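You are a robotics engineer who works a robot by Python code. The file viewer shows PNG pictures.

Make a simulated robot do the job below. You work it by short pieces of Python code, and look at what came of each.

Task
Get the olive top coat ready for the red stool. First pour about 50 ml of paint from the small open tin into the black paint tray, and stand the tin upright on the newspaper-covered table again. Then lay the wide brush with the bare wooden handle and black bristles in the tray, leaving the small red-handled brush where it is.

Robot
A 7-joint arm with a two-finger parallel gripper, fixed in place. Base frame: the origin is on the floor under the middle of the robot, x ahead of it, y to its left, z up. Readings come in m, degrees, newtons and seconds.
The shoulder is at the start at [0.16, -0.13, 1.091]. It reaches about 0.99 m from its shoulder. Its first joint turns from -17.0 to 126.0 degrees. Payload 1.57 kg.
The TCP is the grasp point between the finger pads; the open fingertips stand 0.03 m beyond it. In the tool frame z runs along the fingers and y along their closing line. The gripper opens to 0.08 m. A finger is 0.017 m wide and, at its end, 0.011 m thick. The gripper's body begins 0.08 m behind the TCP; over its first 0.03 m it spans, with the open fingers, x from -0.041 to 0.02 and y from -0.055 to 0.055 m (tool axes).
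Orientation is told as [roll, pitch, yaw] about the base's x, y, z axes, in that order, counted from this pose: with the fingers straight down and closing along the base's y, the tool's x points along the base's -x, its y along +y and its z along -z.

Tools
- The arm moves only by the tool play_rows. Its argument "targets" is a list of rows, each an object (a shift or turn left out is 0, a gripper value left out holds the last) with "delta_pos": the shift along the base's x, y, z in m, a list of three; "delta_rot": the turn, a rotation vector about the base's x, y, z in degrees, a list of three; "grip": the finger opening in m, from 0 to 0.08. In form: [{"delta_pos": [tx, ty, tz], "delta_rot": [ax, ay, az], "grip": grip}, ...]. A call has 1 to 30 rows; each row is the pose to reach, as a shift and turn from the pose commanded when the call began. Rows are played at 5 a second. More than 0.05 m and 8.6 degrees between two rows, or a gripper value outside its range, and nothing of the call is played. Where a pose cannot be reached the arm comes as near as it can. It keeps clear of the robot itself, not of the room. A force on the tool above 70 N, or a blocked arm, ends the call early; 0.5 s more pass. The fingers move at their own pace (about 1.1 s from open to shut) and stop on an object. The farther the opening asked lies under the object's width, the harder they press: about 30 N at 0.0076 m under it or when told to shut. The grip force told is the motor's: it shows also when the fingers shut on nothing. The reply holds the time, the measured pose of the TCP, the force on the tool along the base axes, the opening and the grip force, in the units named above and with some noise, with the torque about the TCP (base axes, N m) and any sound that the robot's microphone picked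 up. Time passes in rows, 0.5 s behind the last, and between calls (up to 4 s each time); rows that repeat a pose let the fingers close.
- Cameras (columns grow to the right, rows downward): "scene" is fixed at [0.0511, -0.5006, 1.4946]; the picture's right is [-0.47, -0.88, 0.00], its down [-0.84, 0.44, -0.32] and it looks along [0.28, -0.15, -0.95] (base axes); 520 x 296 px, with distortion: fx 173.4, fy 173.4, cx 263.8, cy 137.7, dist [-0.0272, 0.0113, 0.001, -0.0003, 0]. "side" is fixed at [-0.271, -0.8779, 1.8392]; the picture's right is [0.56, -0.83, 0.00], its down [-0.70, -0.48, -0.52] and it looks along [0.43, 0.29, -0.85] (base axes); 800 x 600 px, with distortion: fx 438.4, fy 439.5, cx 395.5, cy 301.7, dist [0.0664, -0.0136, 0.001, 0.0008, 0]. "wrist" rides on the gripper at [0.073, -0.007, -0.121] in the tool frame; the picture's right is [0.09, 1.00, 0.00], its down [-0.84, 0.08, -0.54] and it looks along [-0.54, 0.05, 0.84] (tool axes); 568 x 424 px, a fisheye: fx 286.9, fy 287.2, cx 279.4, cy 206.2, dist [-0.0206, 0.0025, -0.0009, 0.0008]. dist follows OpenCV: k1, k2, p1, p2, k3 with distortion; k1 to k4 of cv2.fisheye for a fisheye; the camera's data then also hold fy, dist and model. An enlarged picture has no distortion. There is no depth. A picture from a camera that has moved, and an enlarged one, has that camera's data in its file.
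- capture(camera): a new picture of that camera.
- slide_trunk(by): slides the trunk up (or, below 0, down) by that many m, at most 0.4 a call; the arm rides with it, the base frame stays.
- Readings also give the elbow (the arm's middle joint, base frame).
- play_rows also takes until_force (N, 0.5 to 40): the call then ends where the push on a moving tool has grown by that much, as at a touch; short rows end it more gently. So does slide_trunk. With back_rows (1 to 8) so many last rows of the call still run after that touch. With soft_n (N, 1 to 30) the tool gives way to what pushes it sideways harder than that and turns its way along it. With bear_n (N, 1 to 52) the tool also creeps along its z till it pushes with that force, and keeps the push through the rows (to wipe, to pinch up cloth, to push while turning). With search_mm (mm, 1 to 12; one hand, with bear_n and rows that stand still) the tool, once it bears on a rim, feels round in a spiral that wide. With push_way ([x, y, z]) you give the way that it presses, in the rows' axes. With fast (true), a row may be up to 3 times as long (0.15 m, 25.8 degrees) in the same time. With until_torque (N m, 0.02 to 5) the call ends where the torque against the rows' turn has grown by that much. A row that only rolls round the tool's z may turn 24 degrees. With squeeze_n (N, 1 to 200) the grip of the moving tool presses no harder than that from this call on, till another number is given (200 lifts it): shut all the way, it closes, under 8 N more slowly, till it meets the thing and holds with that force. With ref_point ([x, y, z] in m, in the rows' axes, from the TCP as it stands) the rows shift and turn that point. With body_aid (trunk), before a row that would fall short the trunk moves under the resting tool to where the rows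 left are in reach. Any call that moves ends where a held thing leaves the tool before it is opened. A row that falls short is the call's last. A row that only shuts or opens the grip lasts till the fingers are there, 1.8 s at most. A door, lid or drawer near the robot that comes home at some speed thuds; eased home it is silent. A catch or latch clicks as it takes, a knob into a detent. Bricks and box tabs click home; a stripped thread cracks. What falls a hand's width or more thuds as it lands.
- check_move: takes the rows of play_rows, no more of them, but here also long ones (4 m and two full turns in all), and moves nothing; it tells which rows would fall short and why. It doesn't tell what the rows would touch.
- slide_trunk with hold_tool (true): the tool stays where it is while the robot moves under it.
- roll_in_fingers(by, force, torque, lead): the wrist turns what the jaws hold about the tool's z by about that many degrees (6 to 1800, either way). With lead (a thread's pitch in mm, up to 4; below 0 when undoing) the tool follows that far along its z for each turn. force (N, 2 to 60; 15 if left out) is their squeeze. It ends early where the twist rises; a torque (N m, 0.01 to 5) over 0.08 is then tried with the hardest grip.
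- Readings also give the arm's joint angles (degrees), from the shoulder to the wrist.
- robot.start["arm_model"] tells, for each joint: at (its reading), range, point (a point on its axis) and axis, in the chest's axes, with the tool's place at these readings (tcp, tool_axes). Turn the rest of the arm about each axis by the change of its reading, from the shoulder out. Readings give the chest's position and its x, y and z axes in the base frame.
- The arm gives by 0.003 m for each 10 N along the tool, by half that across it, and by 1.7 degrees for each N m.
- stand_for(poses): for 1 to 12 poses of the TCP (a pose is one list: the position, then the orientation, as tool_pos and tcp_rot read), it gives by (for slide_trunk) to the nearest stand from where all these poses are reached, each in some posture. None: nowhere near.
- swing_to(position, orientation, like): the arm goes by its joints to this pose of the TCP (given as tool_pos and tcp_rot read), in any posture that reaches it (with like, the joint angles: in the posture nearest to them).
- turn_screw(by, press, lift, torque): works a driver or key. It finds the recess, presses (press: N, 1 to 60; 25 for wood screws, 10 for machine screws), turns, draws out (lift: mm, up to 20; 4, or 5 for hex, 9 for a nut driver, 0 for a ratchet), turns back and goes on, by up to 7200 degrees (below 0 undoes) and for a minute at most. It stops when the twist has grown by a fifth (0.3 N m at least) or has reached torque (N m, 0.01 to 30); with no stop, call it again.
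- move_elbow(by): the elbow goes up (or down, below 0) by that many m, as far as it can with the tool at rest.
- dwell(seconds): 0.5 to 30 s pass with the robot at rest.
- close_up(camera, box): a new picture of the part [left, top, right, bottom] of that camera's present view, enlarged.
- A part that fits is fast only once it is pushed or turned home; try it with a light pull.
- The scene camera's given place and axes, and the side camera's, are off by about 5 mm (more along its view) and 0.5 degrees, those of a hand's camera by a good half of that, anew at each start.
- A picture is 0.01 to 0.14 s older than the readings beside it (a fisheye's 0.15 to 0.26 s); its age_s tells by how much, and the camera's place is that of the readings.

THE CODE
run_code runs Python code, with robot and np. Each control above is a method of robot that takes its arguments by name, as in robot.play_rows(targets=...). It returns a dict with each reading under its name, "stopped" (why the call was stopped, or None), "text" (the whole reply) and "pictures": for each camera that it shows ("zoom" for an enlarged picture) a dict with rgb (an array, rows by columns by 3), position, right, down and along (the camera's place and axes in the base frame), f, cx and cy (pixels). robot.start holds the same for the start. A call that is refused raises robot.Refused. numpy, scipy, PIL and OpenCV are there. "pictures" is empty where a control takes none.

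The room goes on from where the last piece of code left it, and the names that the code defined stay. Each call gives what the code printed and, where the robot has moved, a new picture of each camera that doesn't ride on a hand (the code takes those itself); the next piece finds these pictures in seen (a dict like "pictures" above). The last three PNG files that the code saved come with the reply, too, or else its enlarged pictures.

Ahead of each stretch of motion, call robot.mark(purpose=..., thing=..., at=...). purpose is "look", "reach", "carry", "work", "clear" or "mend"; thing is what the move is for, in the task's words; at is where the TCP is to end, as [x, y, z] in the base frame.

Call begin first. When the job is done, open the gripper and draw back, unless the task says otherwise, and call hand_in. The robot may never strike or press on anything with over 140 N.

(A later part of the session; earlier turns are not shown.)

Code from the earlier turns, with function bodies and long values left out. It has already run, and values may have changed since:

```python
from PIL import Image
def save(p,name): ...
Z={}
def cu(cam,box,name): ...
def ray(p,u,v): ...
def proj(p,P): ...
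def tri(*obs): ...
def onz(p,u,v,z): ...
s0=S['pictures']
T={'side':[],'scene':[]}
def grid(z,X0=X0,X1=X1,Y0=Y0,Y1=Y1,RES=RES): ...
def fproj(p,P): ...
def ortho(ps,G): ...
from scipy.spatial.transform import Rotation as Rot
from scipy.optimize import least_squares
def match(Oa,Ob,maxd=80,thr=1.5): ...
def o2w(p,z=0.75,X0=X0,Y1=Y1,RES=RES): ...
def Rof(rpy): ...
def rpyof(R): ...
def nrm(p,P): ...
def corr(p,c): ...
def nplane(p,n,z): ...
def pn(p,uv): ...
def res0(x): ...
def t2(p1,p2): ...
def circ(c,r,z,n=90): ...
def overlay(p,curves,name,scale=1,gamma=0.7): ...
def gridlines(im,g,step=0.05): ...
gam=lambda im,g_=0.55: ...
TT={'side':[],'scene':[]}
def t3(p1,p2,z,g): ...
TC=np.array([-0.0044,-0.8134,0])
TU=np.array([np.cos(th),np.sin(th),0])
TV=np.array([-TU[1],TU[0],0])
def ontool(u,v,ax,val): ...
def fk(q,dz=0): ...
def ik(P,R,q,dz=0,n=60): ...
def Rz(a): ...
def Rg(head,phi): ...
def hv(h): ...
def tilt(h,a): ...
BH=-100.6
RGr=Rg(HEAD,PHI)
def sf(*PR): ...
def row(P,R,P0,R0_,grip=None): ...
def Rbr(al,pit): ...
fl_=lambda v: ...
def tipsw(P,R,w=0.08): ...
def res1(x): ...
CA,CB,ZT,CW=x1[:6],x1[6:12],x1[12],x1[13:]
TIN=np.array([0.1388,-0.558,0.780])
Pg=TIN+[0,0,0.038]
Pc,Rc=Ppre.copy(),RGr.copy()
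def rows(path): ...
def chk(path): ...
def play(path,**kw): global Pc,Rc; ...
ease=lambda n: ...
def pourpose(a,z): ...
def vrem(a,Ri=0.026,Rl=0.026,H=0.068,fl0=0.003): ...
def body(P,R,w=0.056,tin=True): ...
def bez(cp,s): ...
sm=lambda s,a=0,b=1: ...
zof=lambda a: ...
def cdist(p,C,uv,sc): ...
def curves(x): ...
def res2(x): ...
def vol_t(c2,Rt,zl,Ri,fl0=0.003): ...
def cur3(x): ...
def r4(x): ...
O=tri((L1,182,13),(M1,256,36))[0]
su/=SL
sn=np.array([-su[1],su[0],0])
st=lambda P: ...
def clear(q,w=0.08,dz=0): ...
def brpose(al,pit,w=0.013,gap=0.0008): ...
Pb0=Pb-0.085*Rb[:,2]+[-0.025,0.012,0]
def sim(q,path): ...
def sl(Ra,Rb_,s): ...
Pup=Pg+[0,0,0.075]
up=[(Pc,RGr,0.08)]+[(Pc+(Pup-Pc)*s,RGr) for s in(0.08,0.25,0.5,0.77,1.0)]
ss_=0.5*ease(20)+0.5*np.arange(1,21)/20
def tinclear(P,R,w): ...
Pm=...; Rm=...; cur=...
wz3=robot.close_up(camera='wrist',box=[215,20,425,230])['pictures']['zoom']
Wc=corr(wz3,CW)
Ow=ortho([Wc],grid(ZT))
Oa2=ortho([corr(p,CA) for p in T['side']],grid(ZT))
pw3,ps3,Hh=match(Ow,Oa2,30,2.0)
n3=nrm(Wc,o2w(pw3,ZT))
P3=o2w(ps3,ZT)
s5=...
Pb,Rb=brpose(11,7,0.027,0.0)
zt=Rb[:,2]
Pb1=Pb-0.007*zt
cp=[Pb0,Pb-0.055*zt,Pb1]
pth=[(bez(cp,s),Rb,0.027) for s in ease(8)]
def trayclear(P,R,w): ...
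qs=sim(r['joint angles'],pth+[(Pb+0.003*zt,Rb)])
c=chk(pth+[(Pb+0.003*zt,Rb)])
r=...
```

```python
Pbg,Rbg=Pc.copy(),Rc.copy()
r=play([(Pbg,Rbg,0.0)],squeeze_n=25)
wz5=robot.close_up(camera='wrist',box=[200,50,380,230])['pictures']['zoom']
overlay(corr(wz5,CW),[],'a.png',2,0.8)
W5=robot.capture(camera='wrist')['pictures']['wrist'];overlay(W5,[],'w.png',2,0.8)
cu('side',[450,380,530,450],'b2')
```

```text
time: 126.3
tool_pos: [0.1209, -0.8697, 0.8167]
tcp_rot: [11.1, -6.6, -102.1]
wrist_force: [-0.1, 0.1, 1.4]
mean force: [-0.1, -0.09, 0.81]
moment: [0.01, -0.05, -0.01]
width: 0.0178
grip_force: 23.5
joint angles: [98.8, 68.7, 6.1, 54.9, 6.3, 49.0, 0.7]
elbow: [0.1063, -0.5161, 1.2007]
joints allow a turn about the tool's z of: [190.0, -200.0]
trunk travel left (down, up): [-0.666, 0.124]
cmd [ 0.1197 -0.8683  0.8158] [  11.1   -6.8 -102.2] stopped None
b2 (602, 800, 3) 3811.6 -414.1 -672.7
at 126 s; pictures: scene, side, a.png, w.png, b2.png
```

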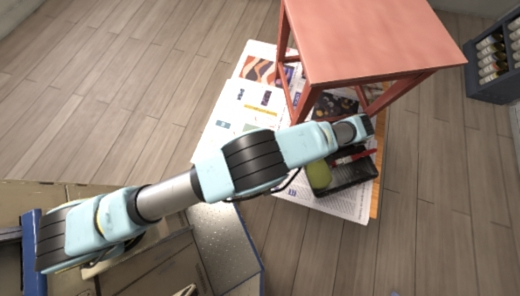

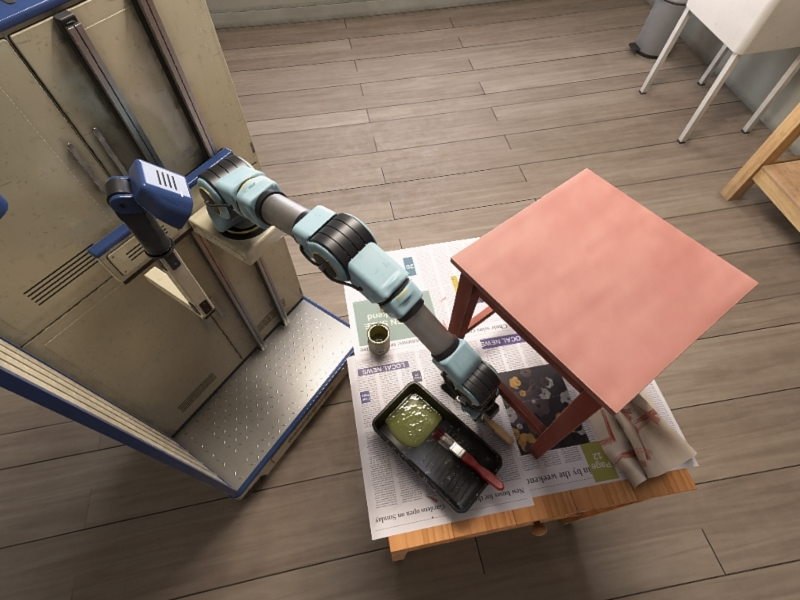

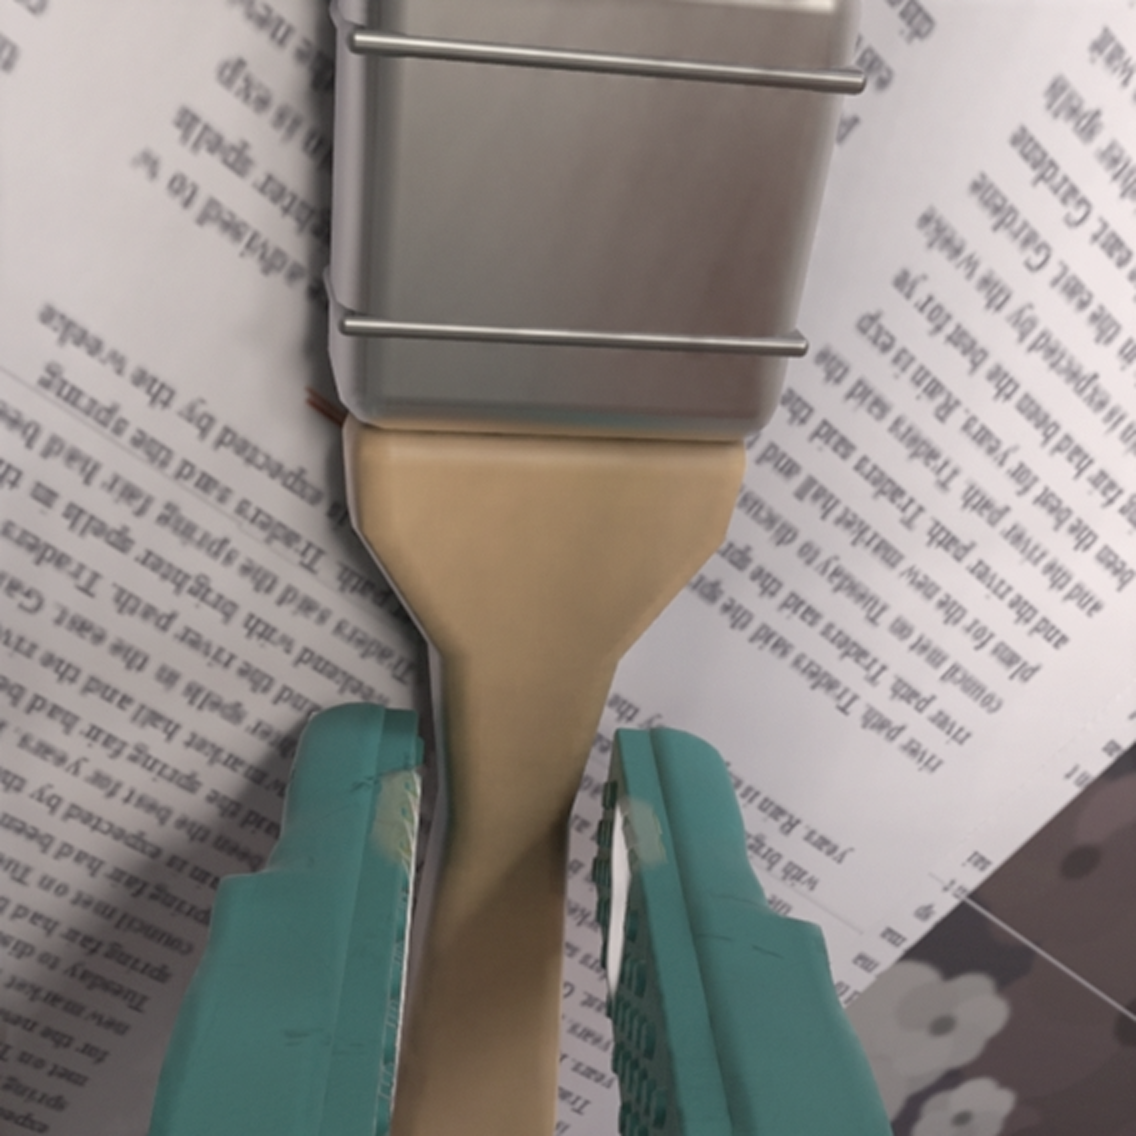

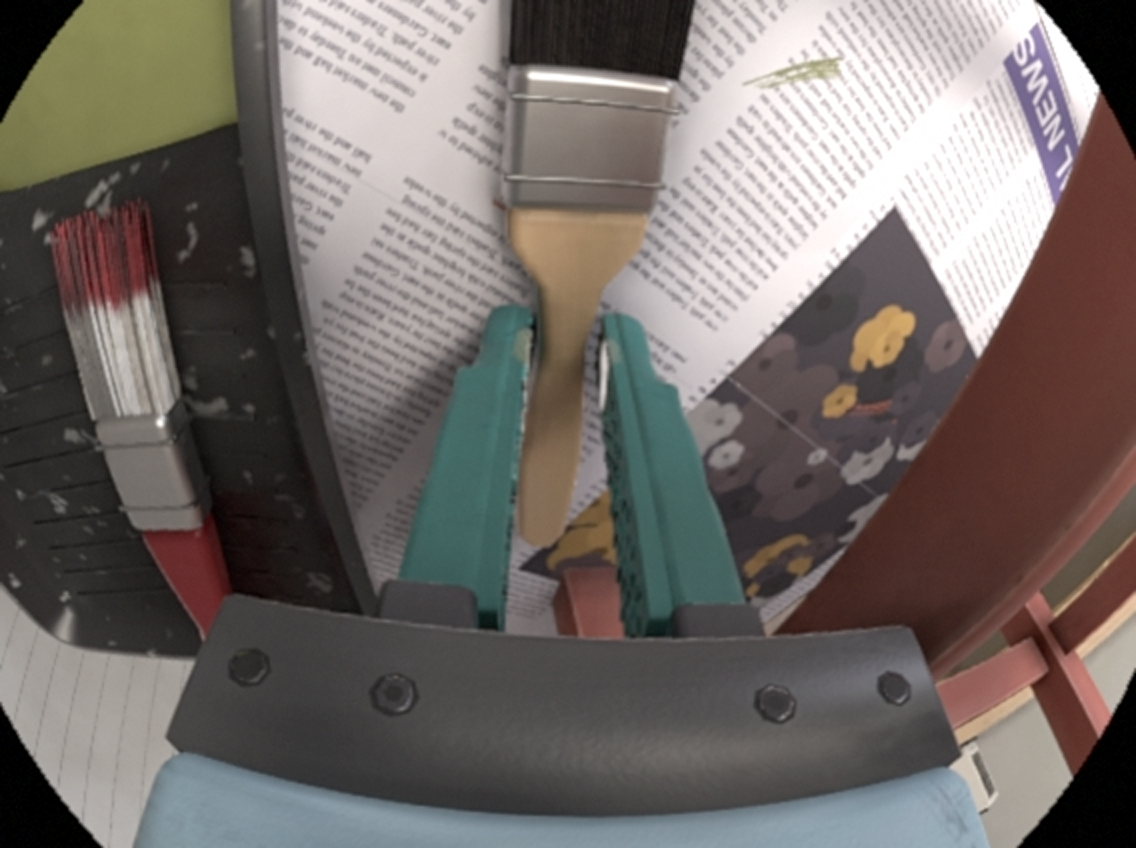

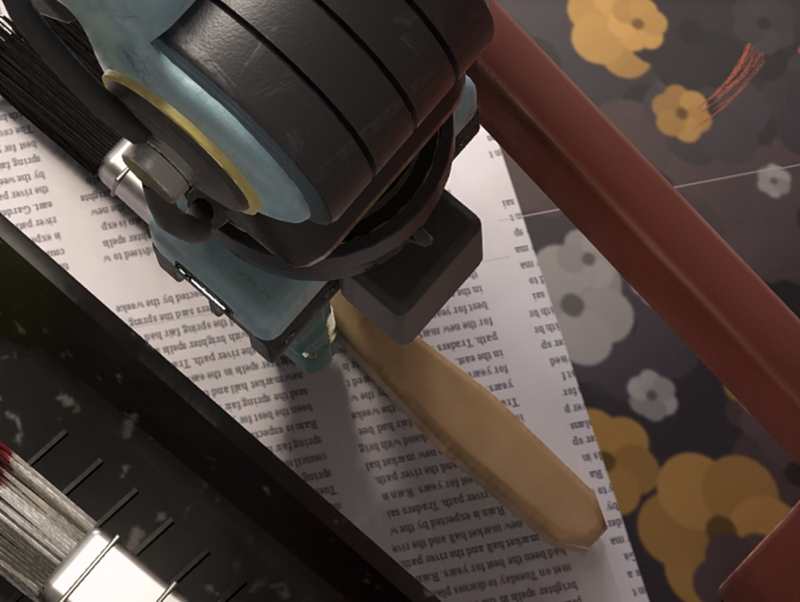

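```python
TC=np.array([-0.0044+0.001,-0.8145,0])
N0=np.array([0.1252,-0.8735,0.786])   # neck centre as grasped
nt=Rbg.T@(N0-Pbg)
bu=hv(BH);bv=np.array([-bu[1],bu[0],0])
shape=np.array([[u,sv*w_,z] for u,w_ in((-0.122,.022),(-0.1,.021),(-0.074,.02),(-0.056,.02),(-0.039,.02),(-0.03,.018),(-0.017,.009),(0,.0065),(0.03,.009),(0.06,.01),(0.08,.0095),(0.088,.005)) for sv in(1,-1) for z in(-0.006,0.005)])
Bw=N0+shape@np.array([bu,bv,[0,0,1]]);Bt=(Bw-Pbg)@Rbg
Rpl=Rot.from_rotvec(-TV*np.radians(8)).as_matrix()@Rz(-99.2-BH)@Rbg
Npl=TC+0.025*TU-0.028*TV+[0,0,0.8045+0.006];Ppl=Npl-Rpl@nt
Ph=Ppl+[0,0,0.04]
cp=[Pbg,Pbg-0.11*Rbg[:,2],Pbg+(Ph-Pbg)*[.5,.5,0]+[0,0,0.10],Ph+[0,0,0.045],Ph]
pth=[(bez(cp,s),sl(Rbg,Rpl,sm(s,0.25,0.95))) for s in ease(18)]
for p in pth[1::2]:
    Bn=p[0]+Bt@p[1].T;t=(Bn-TC)@TV;print(p[0],'low',Bn[:,2].min().round(3),'t',t.min().round(3),t.max().round(3),'end z',Bn[-2,2].round(3))
qs=sim(r['joint angles'],pth+[(Ppl,Rpl)]);print(min(clear(q,.02)[0] for q in qs),qs[-1].round(0))
c=chk(pth+[(Ppl,Rpl)]);print(c)
Bn=Ppl+Bt@Rpl.T;assert Bn[-1,2]>Bn[1,2]
if 'every row' in c:
    robot.mark(purpose='carry',thing='wide brush with the bare wooden handle',at=fl_(Ppl))
    r=play(pth)
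    def lookb(name):
        global W6,Pm,Rm
        Pm,Rm=np.array(r['tool_pos']),Rof(r['tcp_rot'])
        cur=[Pm+Bt@Rm.T,Ppl+Bt[::2]@Rpl.T]
        W6=robot.capture(camera='wrist')['pictures']['wrist'];overlay(corr(W6,CW),cur,'w.png',2,0.7)
        cu('side',[365,375,515,520],name);overlay(corr(Z[name],CA),cur,name+'.png',1.4,0.7)
    lookb('h')
```

```text
[ 0.1173 -0.8663  0.8281] low 0.792 t 0.115 0.159 end z 0.792
[ 0.1079 -0.8612  0.8574] low 0.822 t 0.105 0.149 end z 0.822
[ 0.0872 -0.8545  0.8875] low 0.852 t 0.083 0.127 end z 0.852
[ 0.0544 -0.8468  0.9067] low 0.869 t 0.049 0.093 end z 0.873
[ 0.0163 -0.8386  0.9126] low 0.869 t 0.009 0.053 end z 0.883
[-0.0159 -0.8315  0.9079] low 0.859 t -0.025 0.019 end z 0.883
[-0.0341 -0.8271  0.8965] low 0.845 t -0.044 0.0 end z 0.874
[-0.0396 -0.8257  0.8846] low 0.833 t -0.05 -0.006 end z 0.862
[-0.04   -0.8256  0.8794] low 0.828 t -0.05 -0.006 end z 0.857
(0.013, 'housing', 'rail') [116.  62.  10.  68.   8.  39. -18.]
every row is in reach
time: 130.1
tool_pos: [-0.0395, -0.8258, 0.8792]
tcp_rot: [11.4, -14.7, -100.9]
wrist_force: [0.5, 0.0, -0.7]
moment: [0.02, 0.03, -0.05]
width: 0.0174
grip_force: 21.4
joint angles: [115.4, 58.3, 9.8, 68.2, 8.3, 41.7, -17.4]
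elbow: [0.0094, -0.4611, 1.2694]
joints allow a turn about the tool's z of: [220.0, -160.0]
trunk travel left (down, up): [-0.666, 0.124]
cmd [-0.04   -0.8256  0.8794] [  11.3  -14.8 -100.8] stopped None
h (602, 800, 3) 1862.5 212.7 -308.4
at 130 s; pictures: scene, side, w.png, h.png
```

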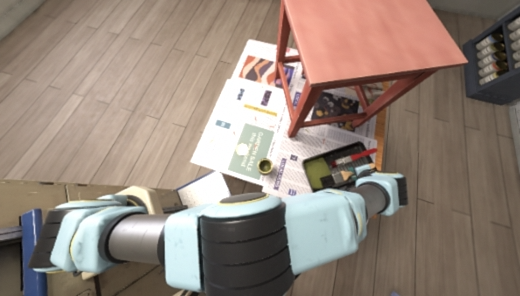

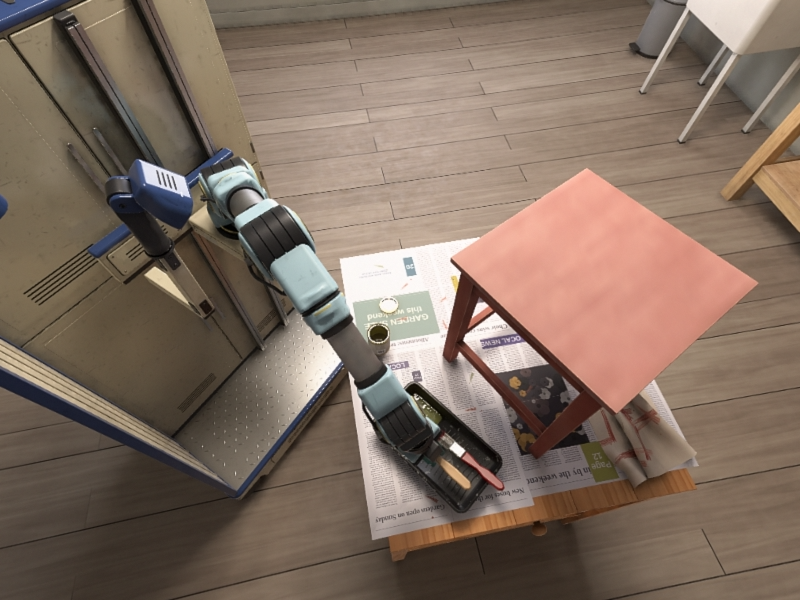

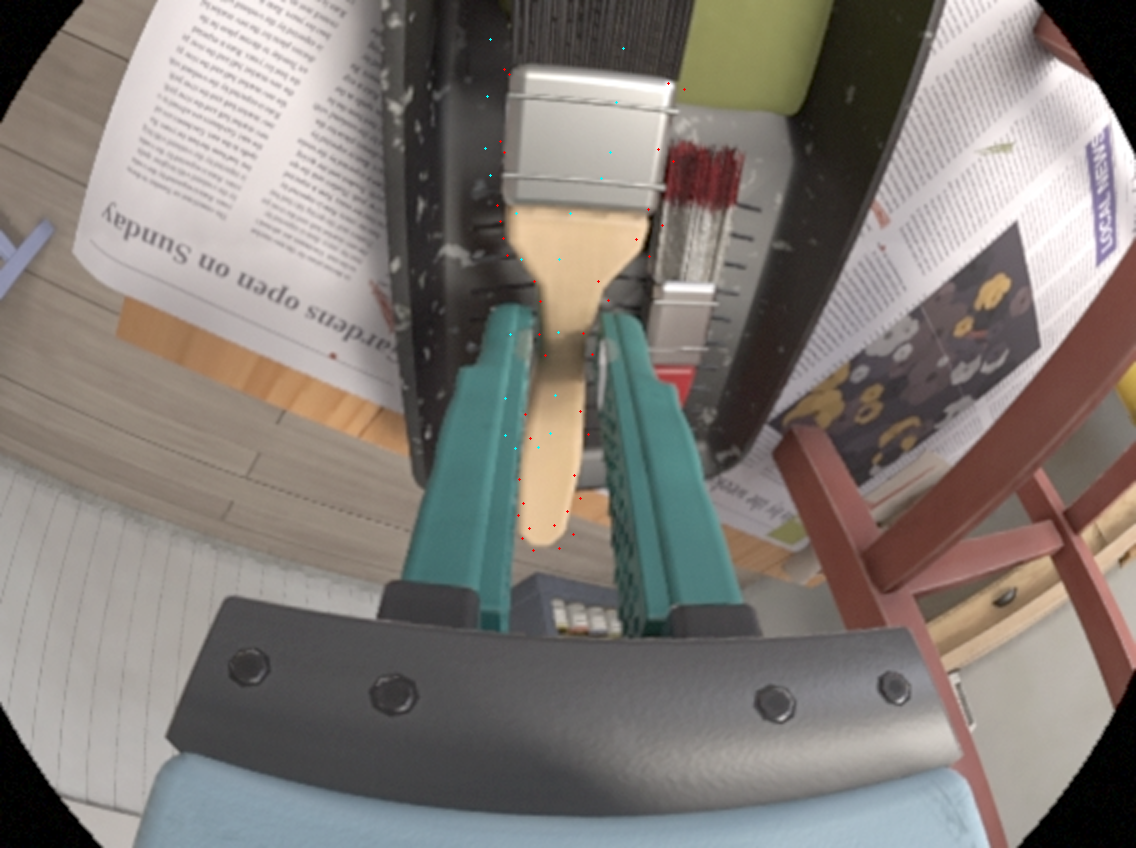

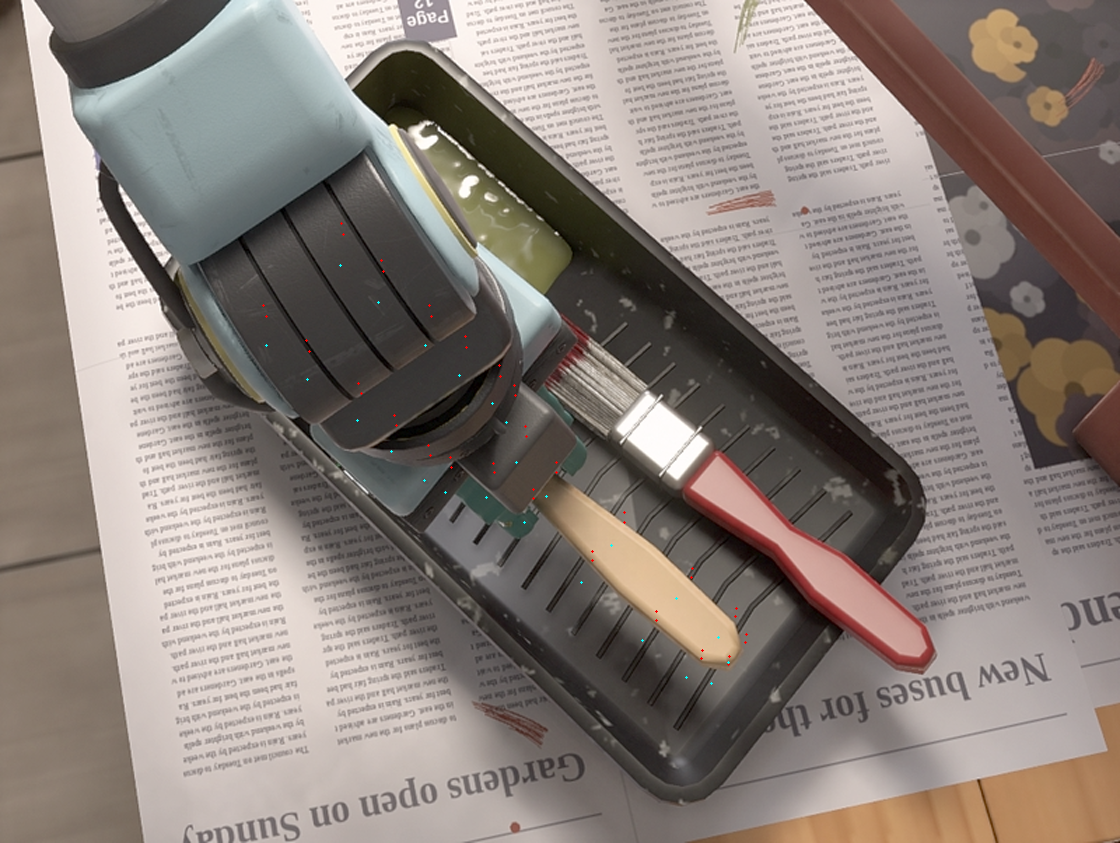

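```python
robot.mark(purpose='carry',thing='wide brush with the bare wooden handle',at=fl_(Ppl))
r=play([(Ppl+[0,0,z],Rpl) for z in(0.035,0.03,0.025,0.02,0.015,0.011,0.008,0.005,0.003,0.0015,0,-0.0015,-0.003,-0.0045,-0.006)],until_force=2)
print(robot.dwell(seconds=1.5)['mean force'],Ppl)
lookb('h2')
cu('scene',[300,140,390,200],'h2s')
```

```text
time: 132.8
tool_pos: [-0.0396, -0.8277, 0.8427]
tcp_rot: [11.4, -14.7, -100.9]
wrist_force: [-0.2, -0.4, -0.2]
moment: [-0.01, 0.0, 0.02]
width: 0.0174
grip_force: 21.6
joint angles: [115.4, 61.6, 9.8, 67.8, 8.4, 39.0, -18.3]
elbow: [0.0048, -0.4685, 1.248]
joints allow a turn about the tool's z of: [220.0, -160.0]
trunk travel left (down, up): [-0.666, 0.124]
stopped in row 11: the force on the tool changed by as much as was asked; the commanded pose now lies on the row's line, as far along as the tool got
cmd [-0.0396 -0.8277  0.8427] [  11.4  -14.7 -100.9] stopped stopped in row 11: the force on the tool changed by as much as was asked; the commanded pose now lies on the row's line, as far along as the tool got
[-0.07, -0.11, -0.36] [-0.04   -0.8256  0.8394]
h2 (602, 800, 3) 1862.5 212.7 -308.4
h2s (295, 520, 3) 842.0 -138.4 -10.8
at 134 s; pictures: scene, side, w.png, h2.png, h2s.png
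```

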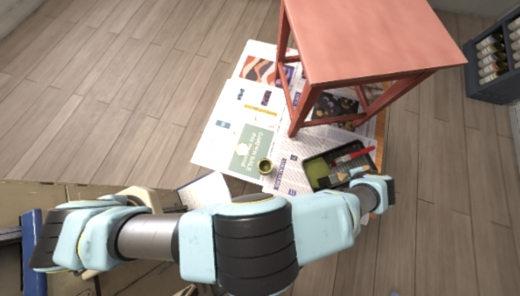

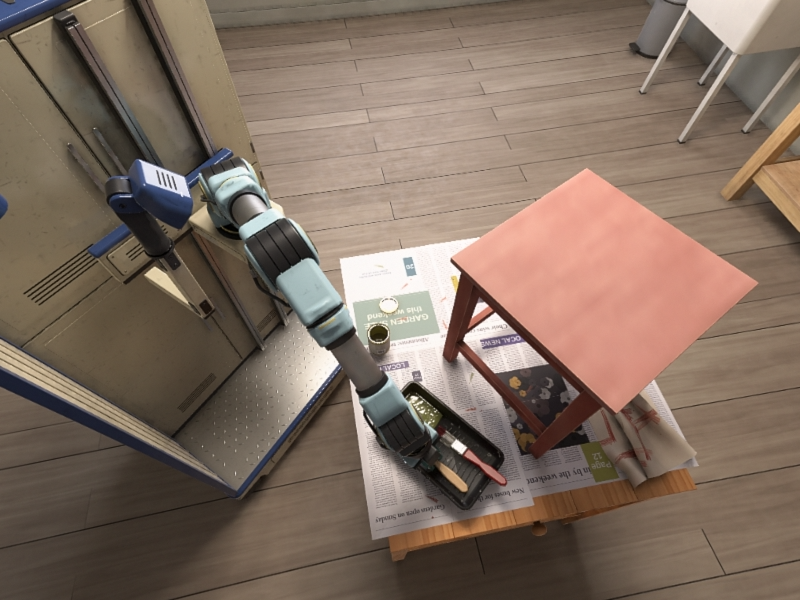

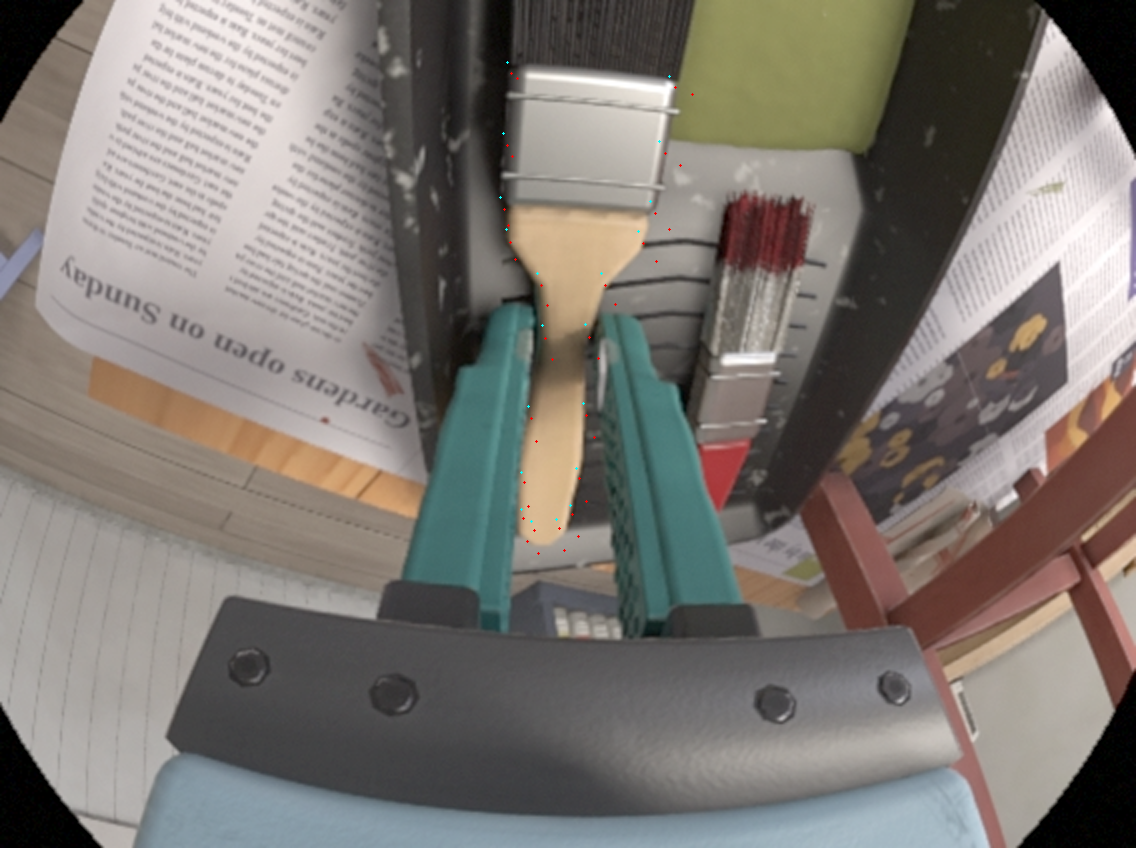

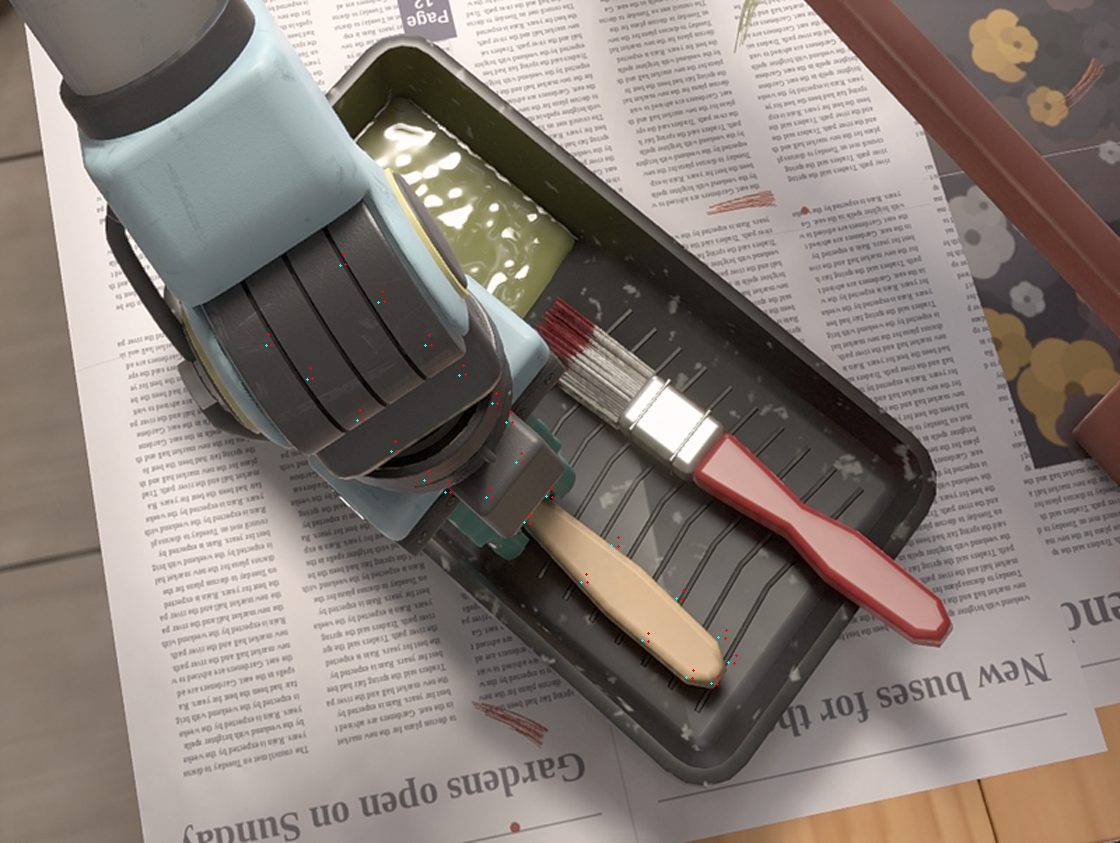

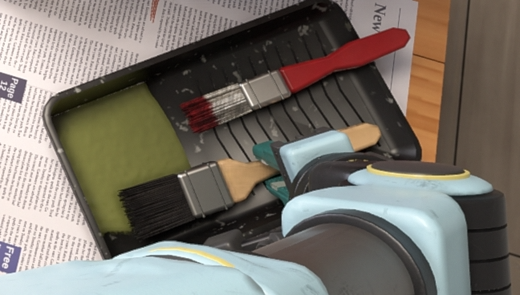

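```python
TN={'side':[robot.close_up(camera='side',box=b)['pictures']['zoom'] for b in([368,378,468,453],[410,432,520,515])],
    'scene':[robot.close_up(camera='scene',box=b)['pictures']['zoom'] for b in([298,145,354,177],[300,168,356,200],[328,138,384,170])]}
g=(-0.11,0.10,-0.97,-0.66,0.0003);Gr=grid(0.80,*g)
Ia2=ortho([corr(p,CA) for p in TN['side']],Gr);Ib2=ortho([corr(p,CB) for p in TN['scene']],Gr)
Ia=ortho([corr(p,CA) for p in TT['side']],Gr);Ib=ortho([corr(p,CB) for p in TT['scene']],Gr)
Image.fromarray(np.hstack([gam(Ia),gam(Ib)])).save('a.png')
Image.fromarray(np.hstack([gam(Ia2),gam(Ib2)])).save('b.png')
wz6=robot.close_up(camera='wrist',box=[170,20,420,270])['pictures']['zoom'];overlay(wz6,[],'c.png',2,0.55)
```

```text
at 134 s; pictures: a.png, b.png, c.png
```

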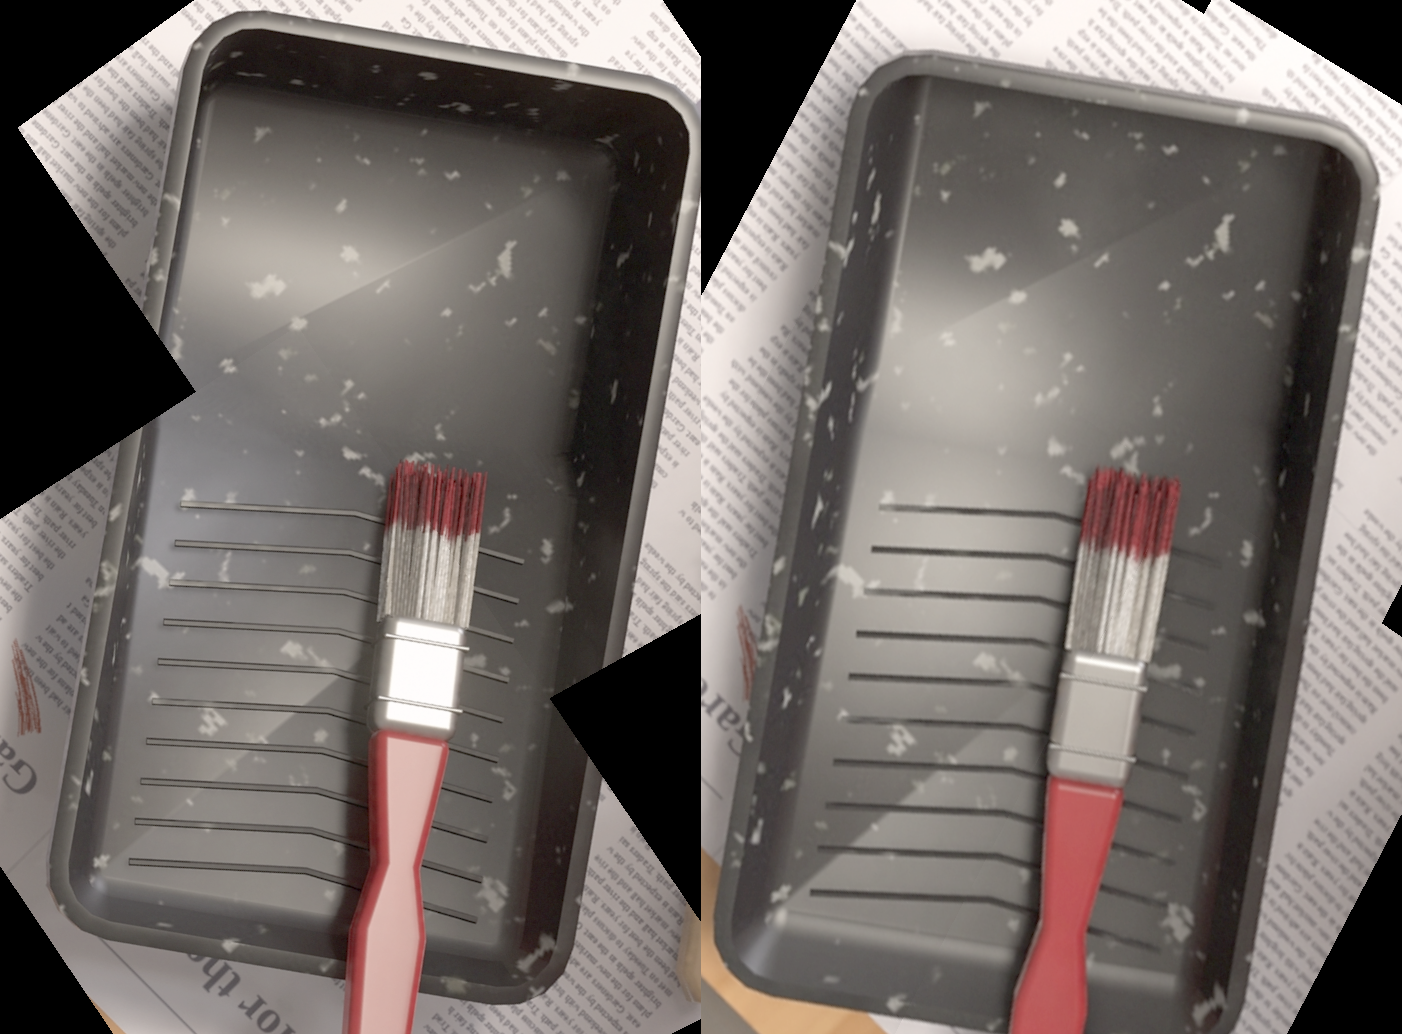

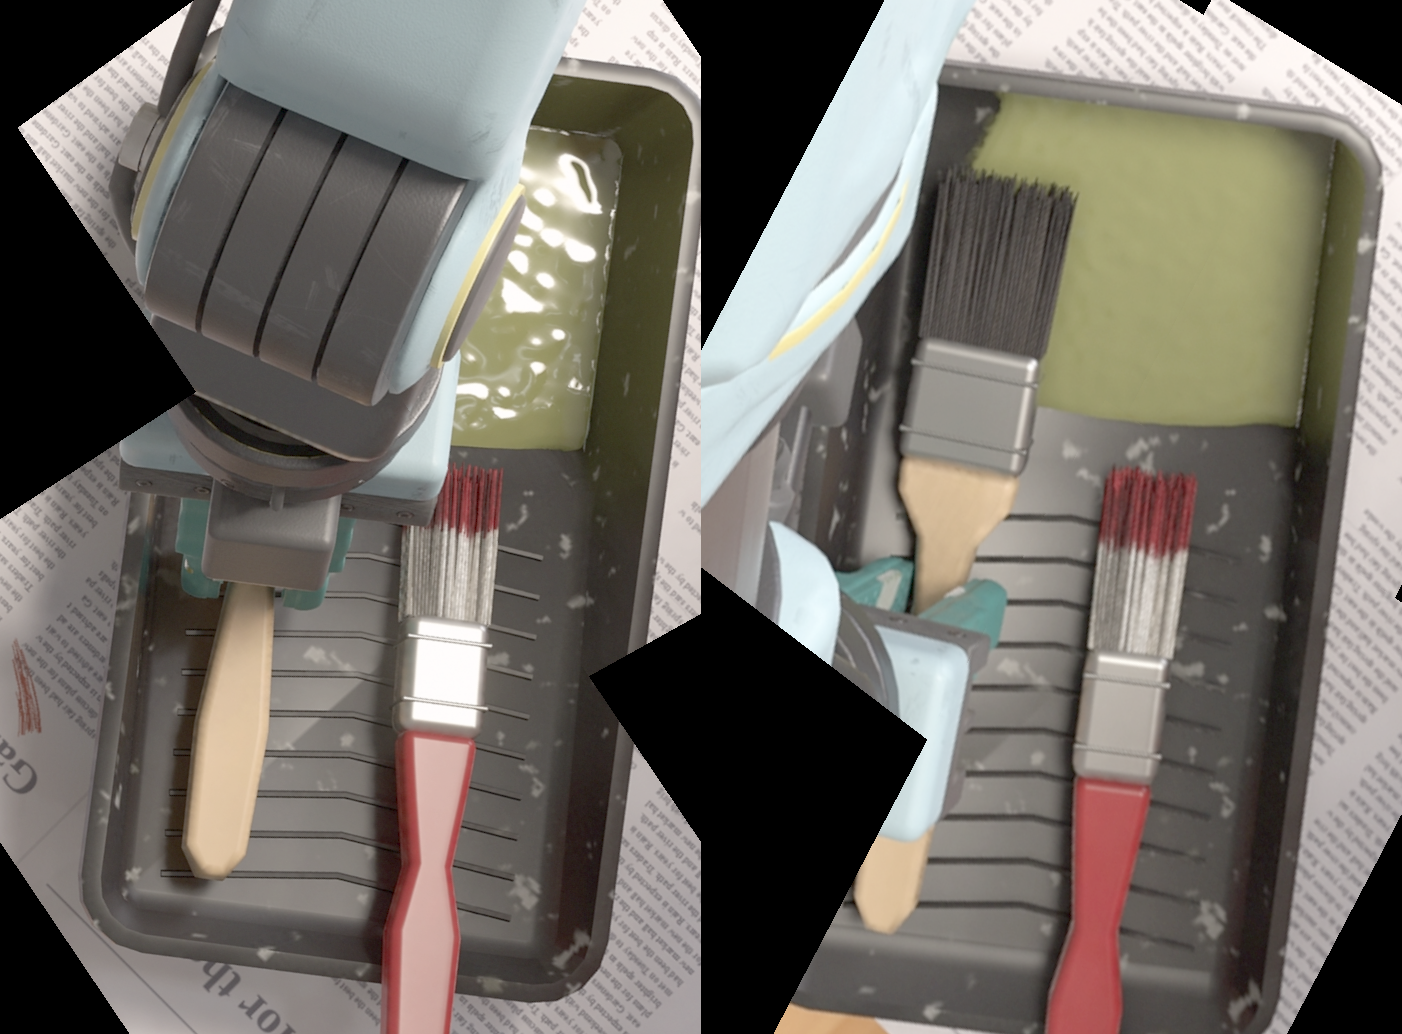

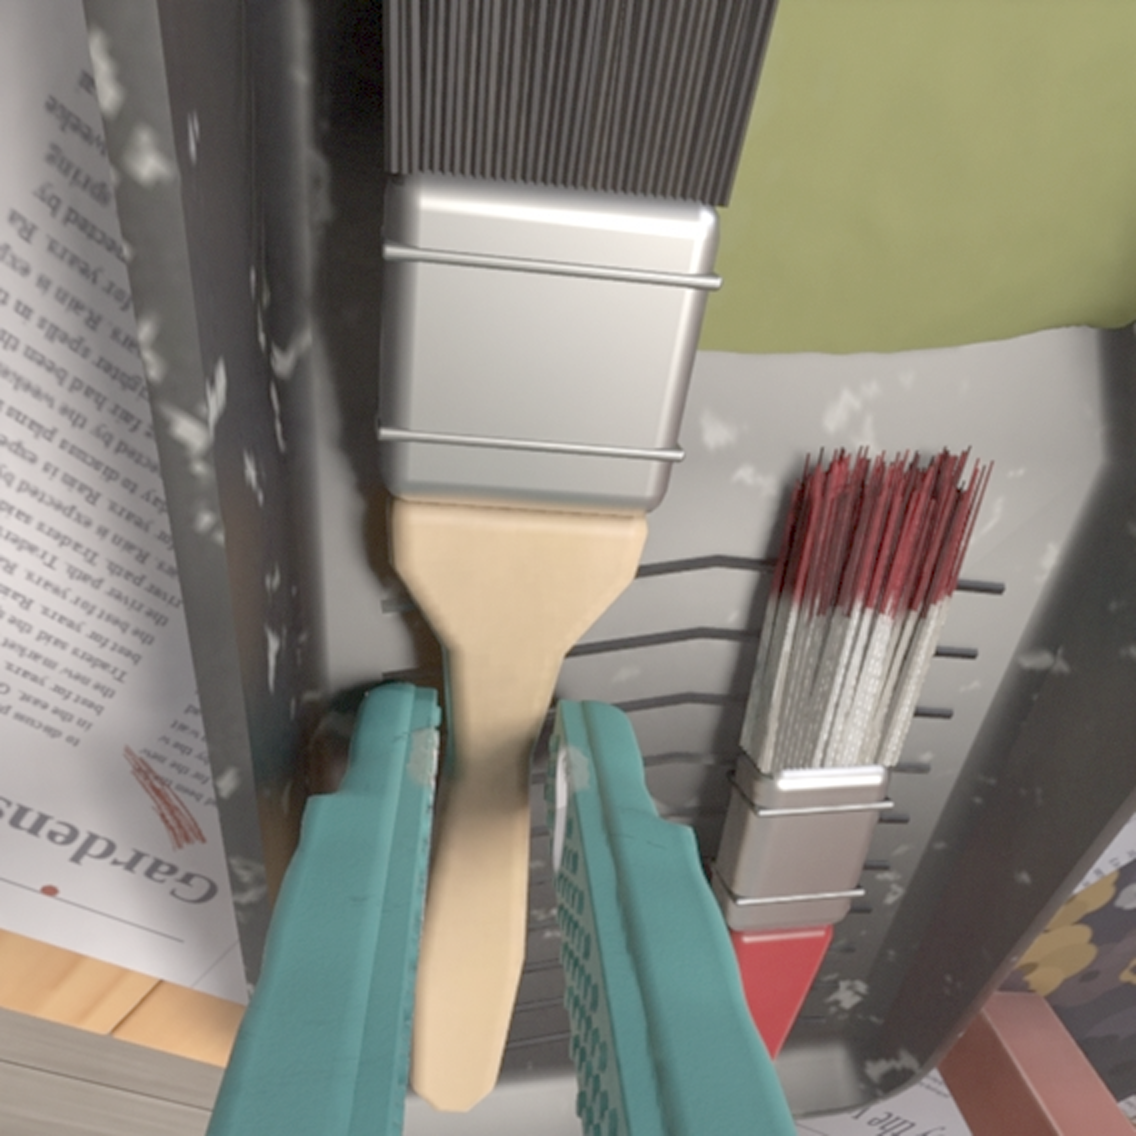

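```python
SA=corr(s0['side'],CA);SB=corr(s0['scene'],CB)
print('handle end',t3((213,875),(184,928),0.8,g),'rim fleck now',t3((580,945),(551,1010),0.8,g),'floor fleck now/before',t3((316,657),(311,667),0.8,g),t3((292,650),(289,662),0.8,g))
Pr,Rr0=Pc.copy(),Rc.copy()
Pend=np.array([-0.005,-0.70,0.98])
cp=[Pr,Pr+[0,0.008,0.10],Pend]
ret=[(bez(cp,s),Rr0,0.025 if i<5 else 0.08) for i,s in enumerate(ease(12))]
qs=sim(r['joint angles'],ret);print(min(clear(q,.08)[0] for q in qs),qs[-1].round(0),[p[0][2].round(3) for p in ret])
c=chk(ret);print(c)
robot.mark(purpose='clear',thing='wide brush with the bare wooden handle',at=fl_(Pend))
r=play([(Pr,Rr0,0.025)])
lookb('h3');cu('scene',[300,140,390,200],'h3s')
```

```text
handle end (array([-0.0513, -0.9216,  0.8265]), np.float64(0.000463844506776522)) rim fleck now (array([ 0.0544, -0.9417,  0.8318]), np.float64(0.0005814510678792975)) floor fleck now/before (array([-0.0163, -0.8573,  0.8053]), np.float64(0.00015887154091653952)) (array([-0.0232, -0.8554,  0.8056]), np.float64(0.0005714927136979383))
(0.146, 'finger', 'leg1') [121.  34.  13.  99.  11.  36. -20.] [np.float64(0.846), np.float64(0.856), np.float64(0.871), np.float64(0.889), np.float64(0.908), np.float64(0.927), np.float64(0.944), np.float64(0.957), np.float64(0.968), np.float64(0.975), np.float64(0.979), np.float64(0.98)]
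every row is in reach
time: 134.8
tool_pos: [-0.0407, -0.8263, 0.8418]
tcp_rot: [11.4, -14.7, -100.9]
wrist_force: [0.0, -0.1, 0.0]
mean force: [0.01, -0.04, 0.23]
moment: [-0.07, 0.02, -0.02]
width: 0.0257
grip_force: 0.1
joint angles: [115.4, 61.6, 9.8, 67.8, 8.4, 39.0, -18.3]
elbow: [0.0086, -0.4696, 1.2507]
joints allow a turn about the tool's z of: [220.0, -160.0]
trunk travel left (down, up): [-0.666, 0.124]
cmd [-0.0396 -0.8277  0.8427] [  11.4  -14.7 -100.9] stopped None
h3 (602, 800, 3) 1862.5 212.7 -308.4
h3s (295, 520, 3) 842.0 -138.4 -10.8
at 135 s; pictures: scene, side, w.png, h3.png, h3s.png
```

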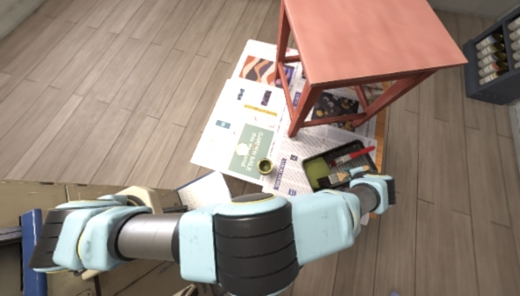

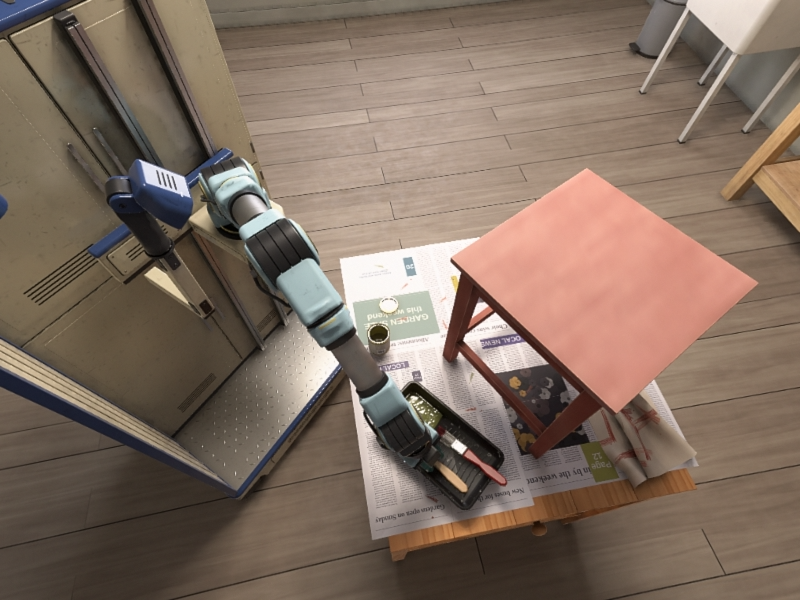

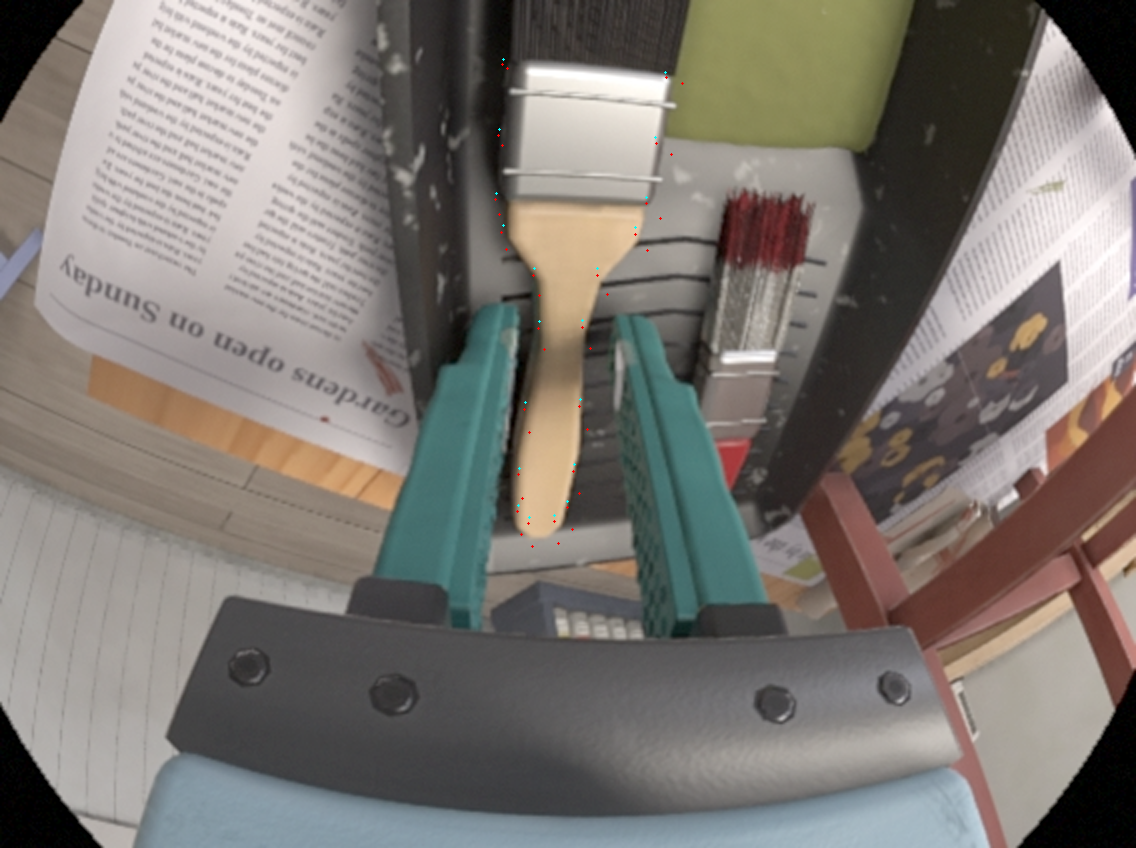

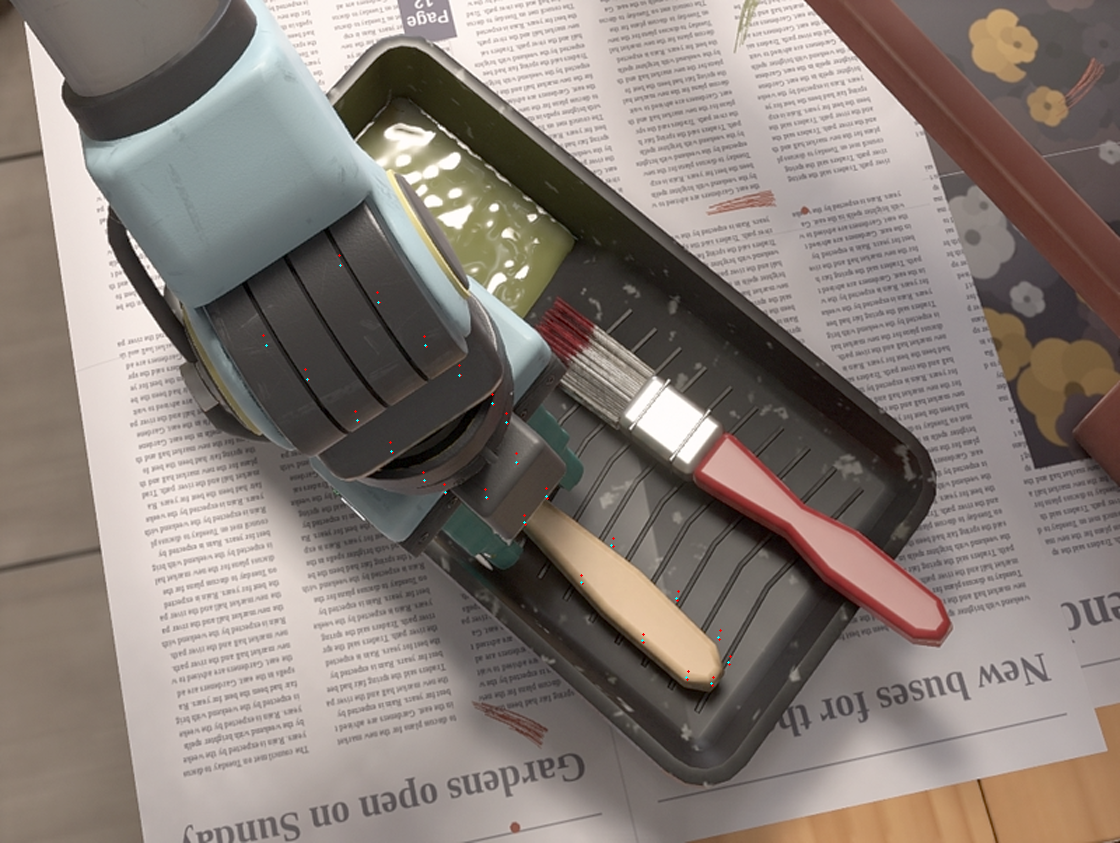

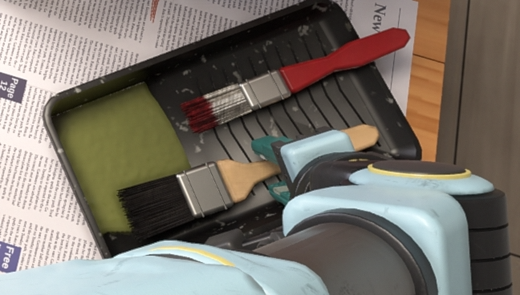

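```python
Pend=np.array([0.03,-0.70,0.97])
cp=[Pr,Pr+[0,0.006,0.11],Pend]
ret=[(bez(cp,s),Rr0,None if i<5 else 0.08) for i,s in enumerate(ease(12))]
qs=sim(r['joint angles'],ret);cl=min(clear(q,.08)[0] for q in qs);print(cl,qs[-1].round(0))
c=chk(ret);print(c)
if 'every row' in c and cl[0]>0.05:
    robot.mark(purpose='clear',thing='wide brush with the bare wooden handle',at=fl_(Pend))
    r=play(ret)
    robot.dwell(seconds=2)
    overlay(robot.capture(camera='wrist')['pictures']['wrist'],[],'w.png',2,0.8)
    cu('side',[340,280,560,530],'end_side');cu('side',[345,290,425,360],'end_tin')
```

```text
(0.112, 'finger', 'leg1') [117.  34.  13. 102.  11.  33. -17.]
every row is in reach
time: 138.1
tool_pos: [0.0296, -0.6985, 0.9699]
tcp_rot: [11.3, -15.0, -100.3]
wrist_force: [0.4, 0.2, -0.2]
moment: [0.0, 0.0, -0.05]
width: 0.0798
grip_force: 0.0
joint angles: [112.8, 32.9, 6.4, 102.4, 18.1, 32.7, -23.1]
elbow: [0.0666, -0.3628, 1.409]
joints allow a turn about the tool's z of: [230.0, -160.0]
trunk travel left (down, up): [-0.666, 0.124]
cmd [ 0.03 -0.7   0.97] [  11.4  -14.7 -100.9] stopped None
end_side (602, 800, 3) 1075.6 268.1 52.9
end_tin (602, 800, 3) 3781.6 490.7 100.9
at 140 s; pictures: scene, side, w.png, end_side.png, end_tin.png
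```

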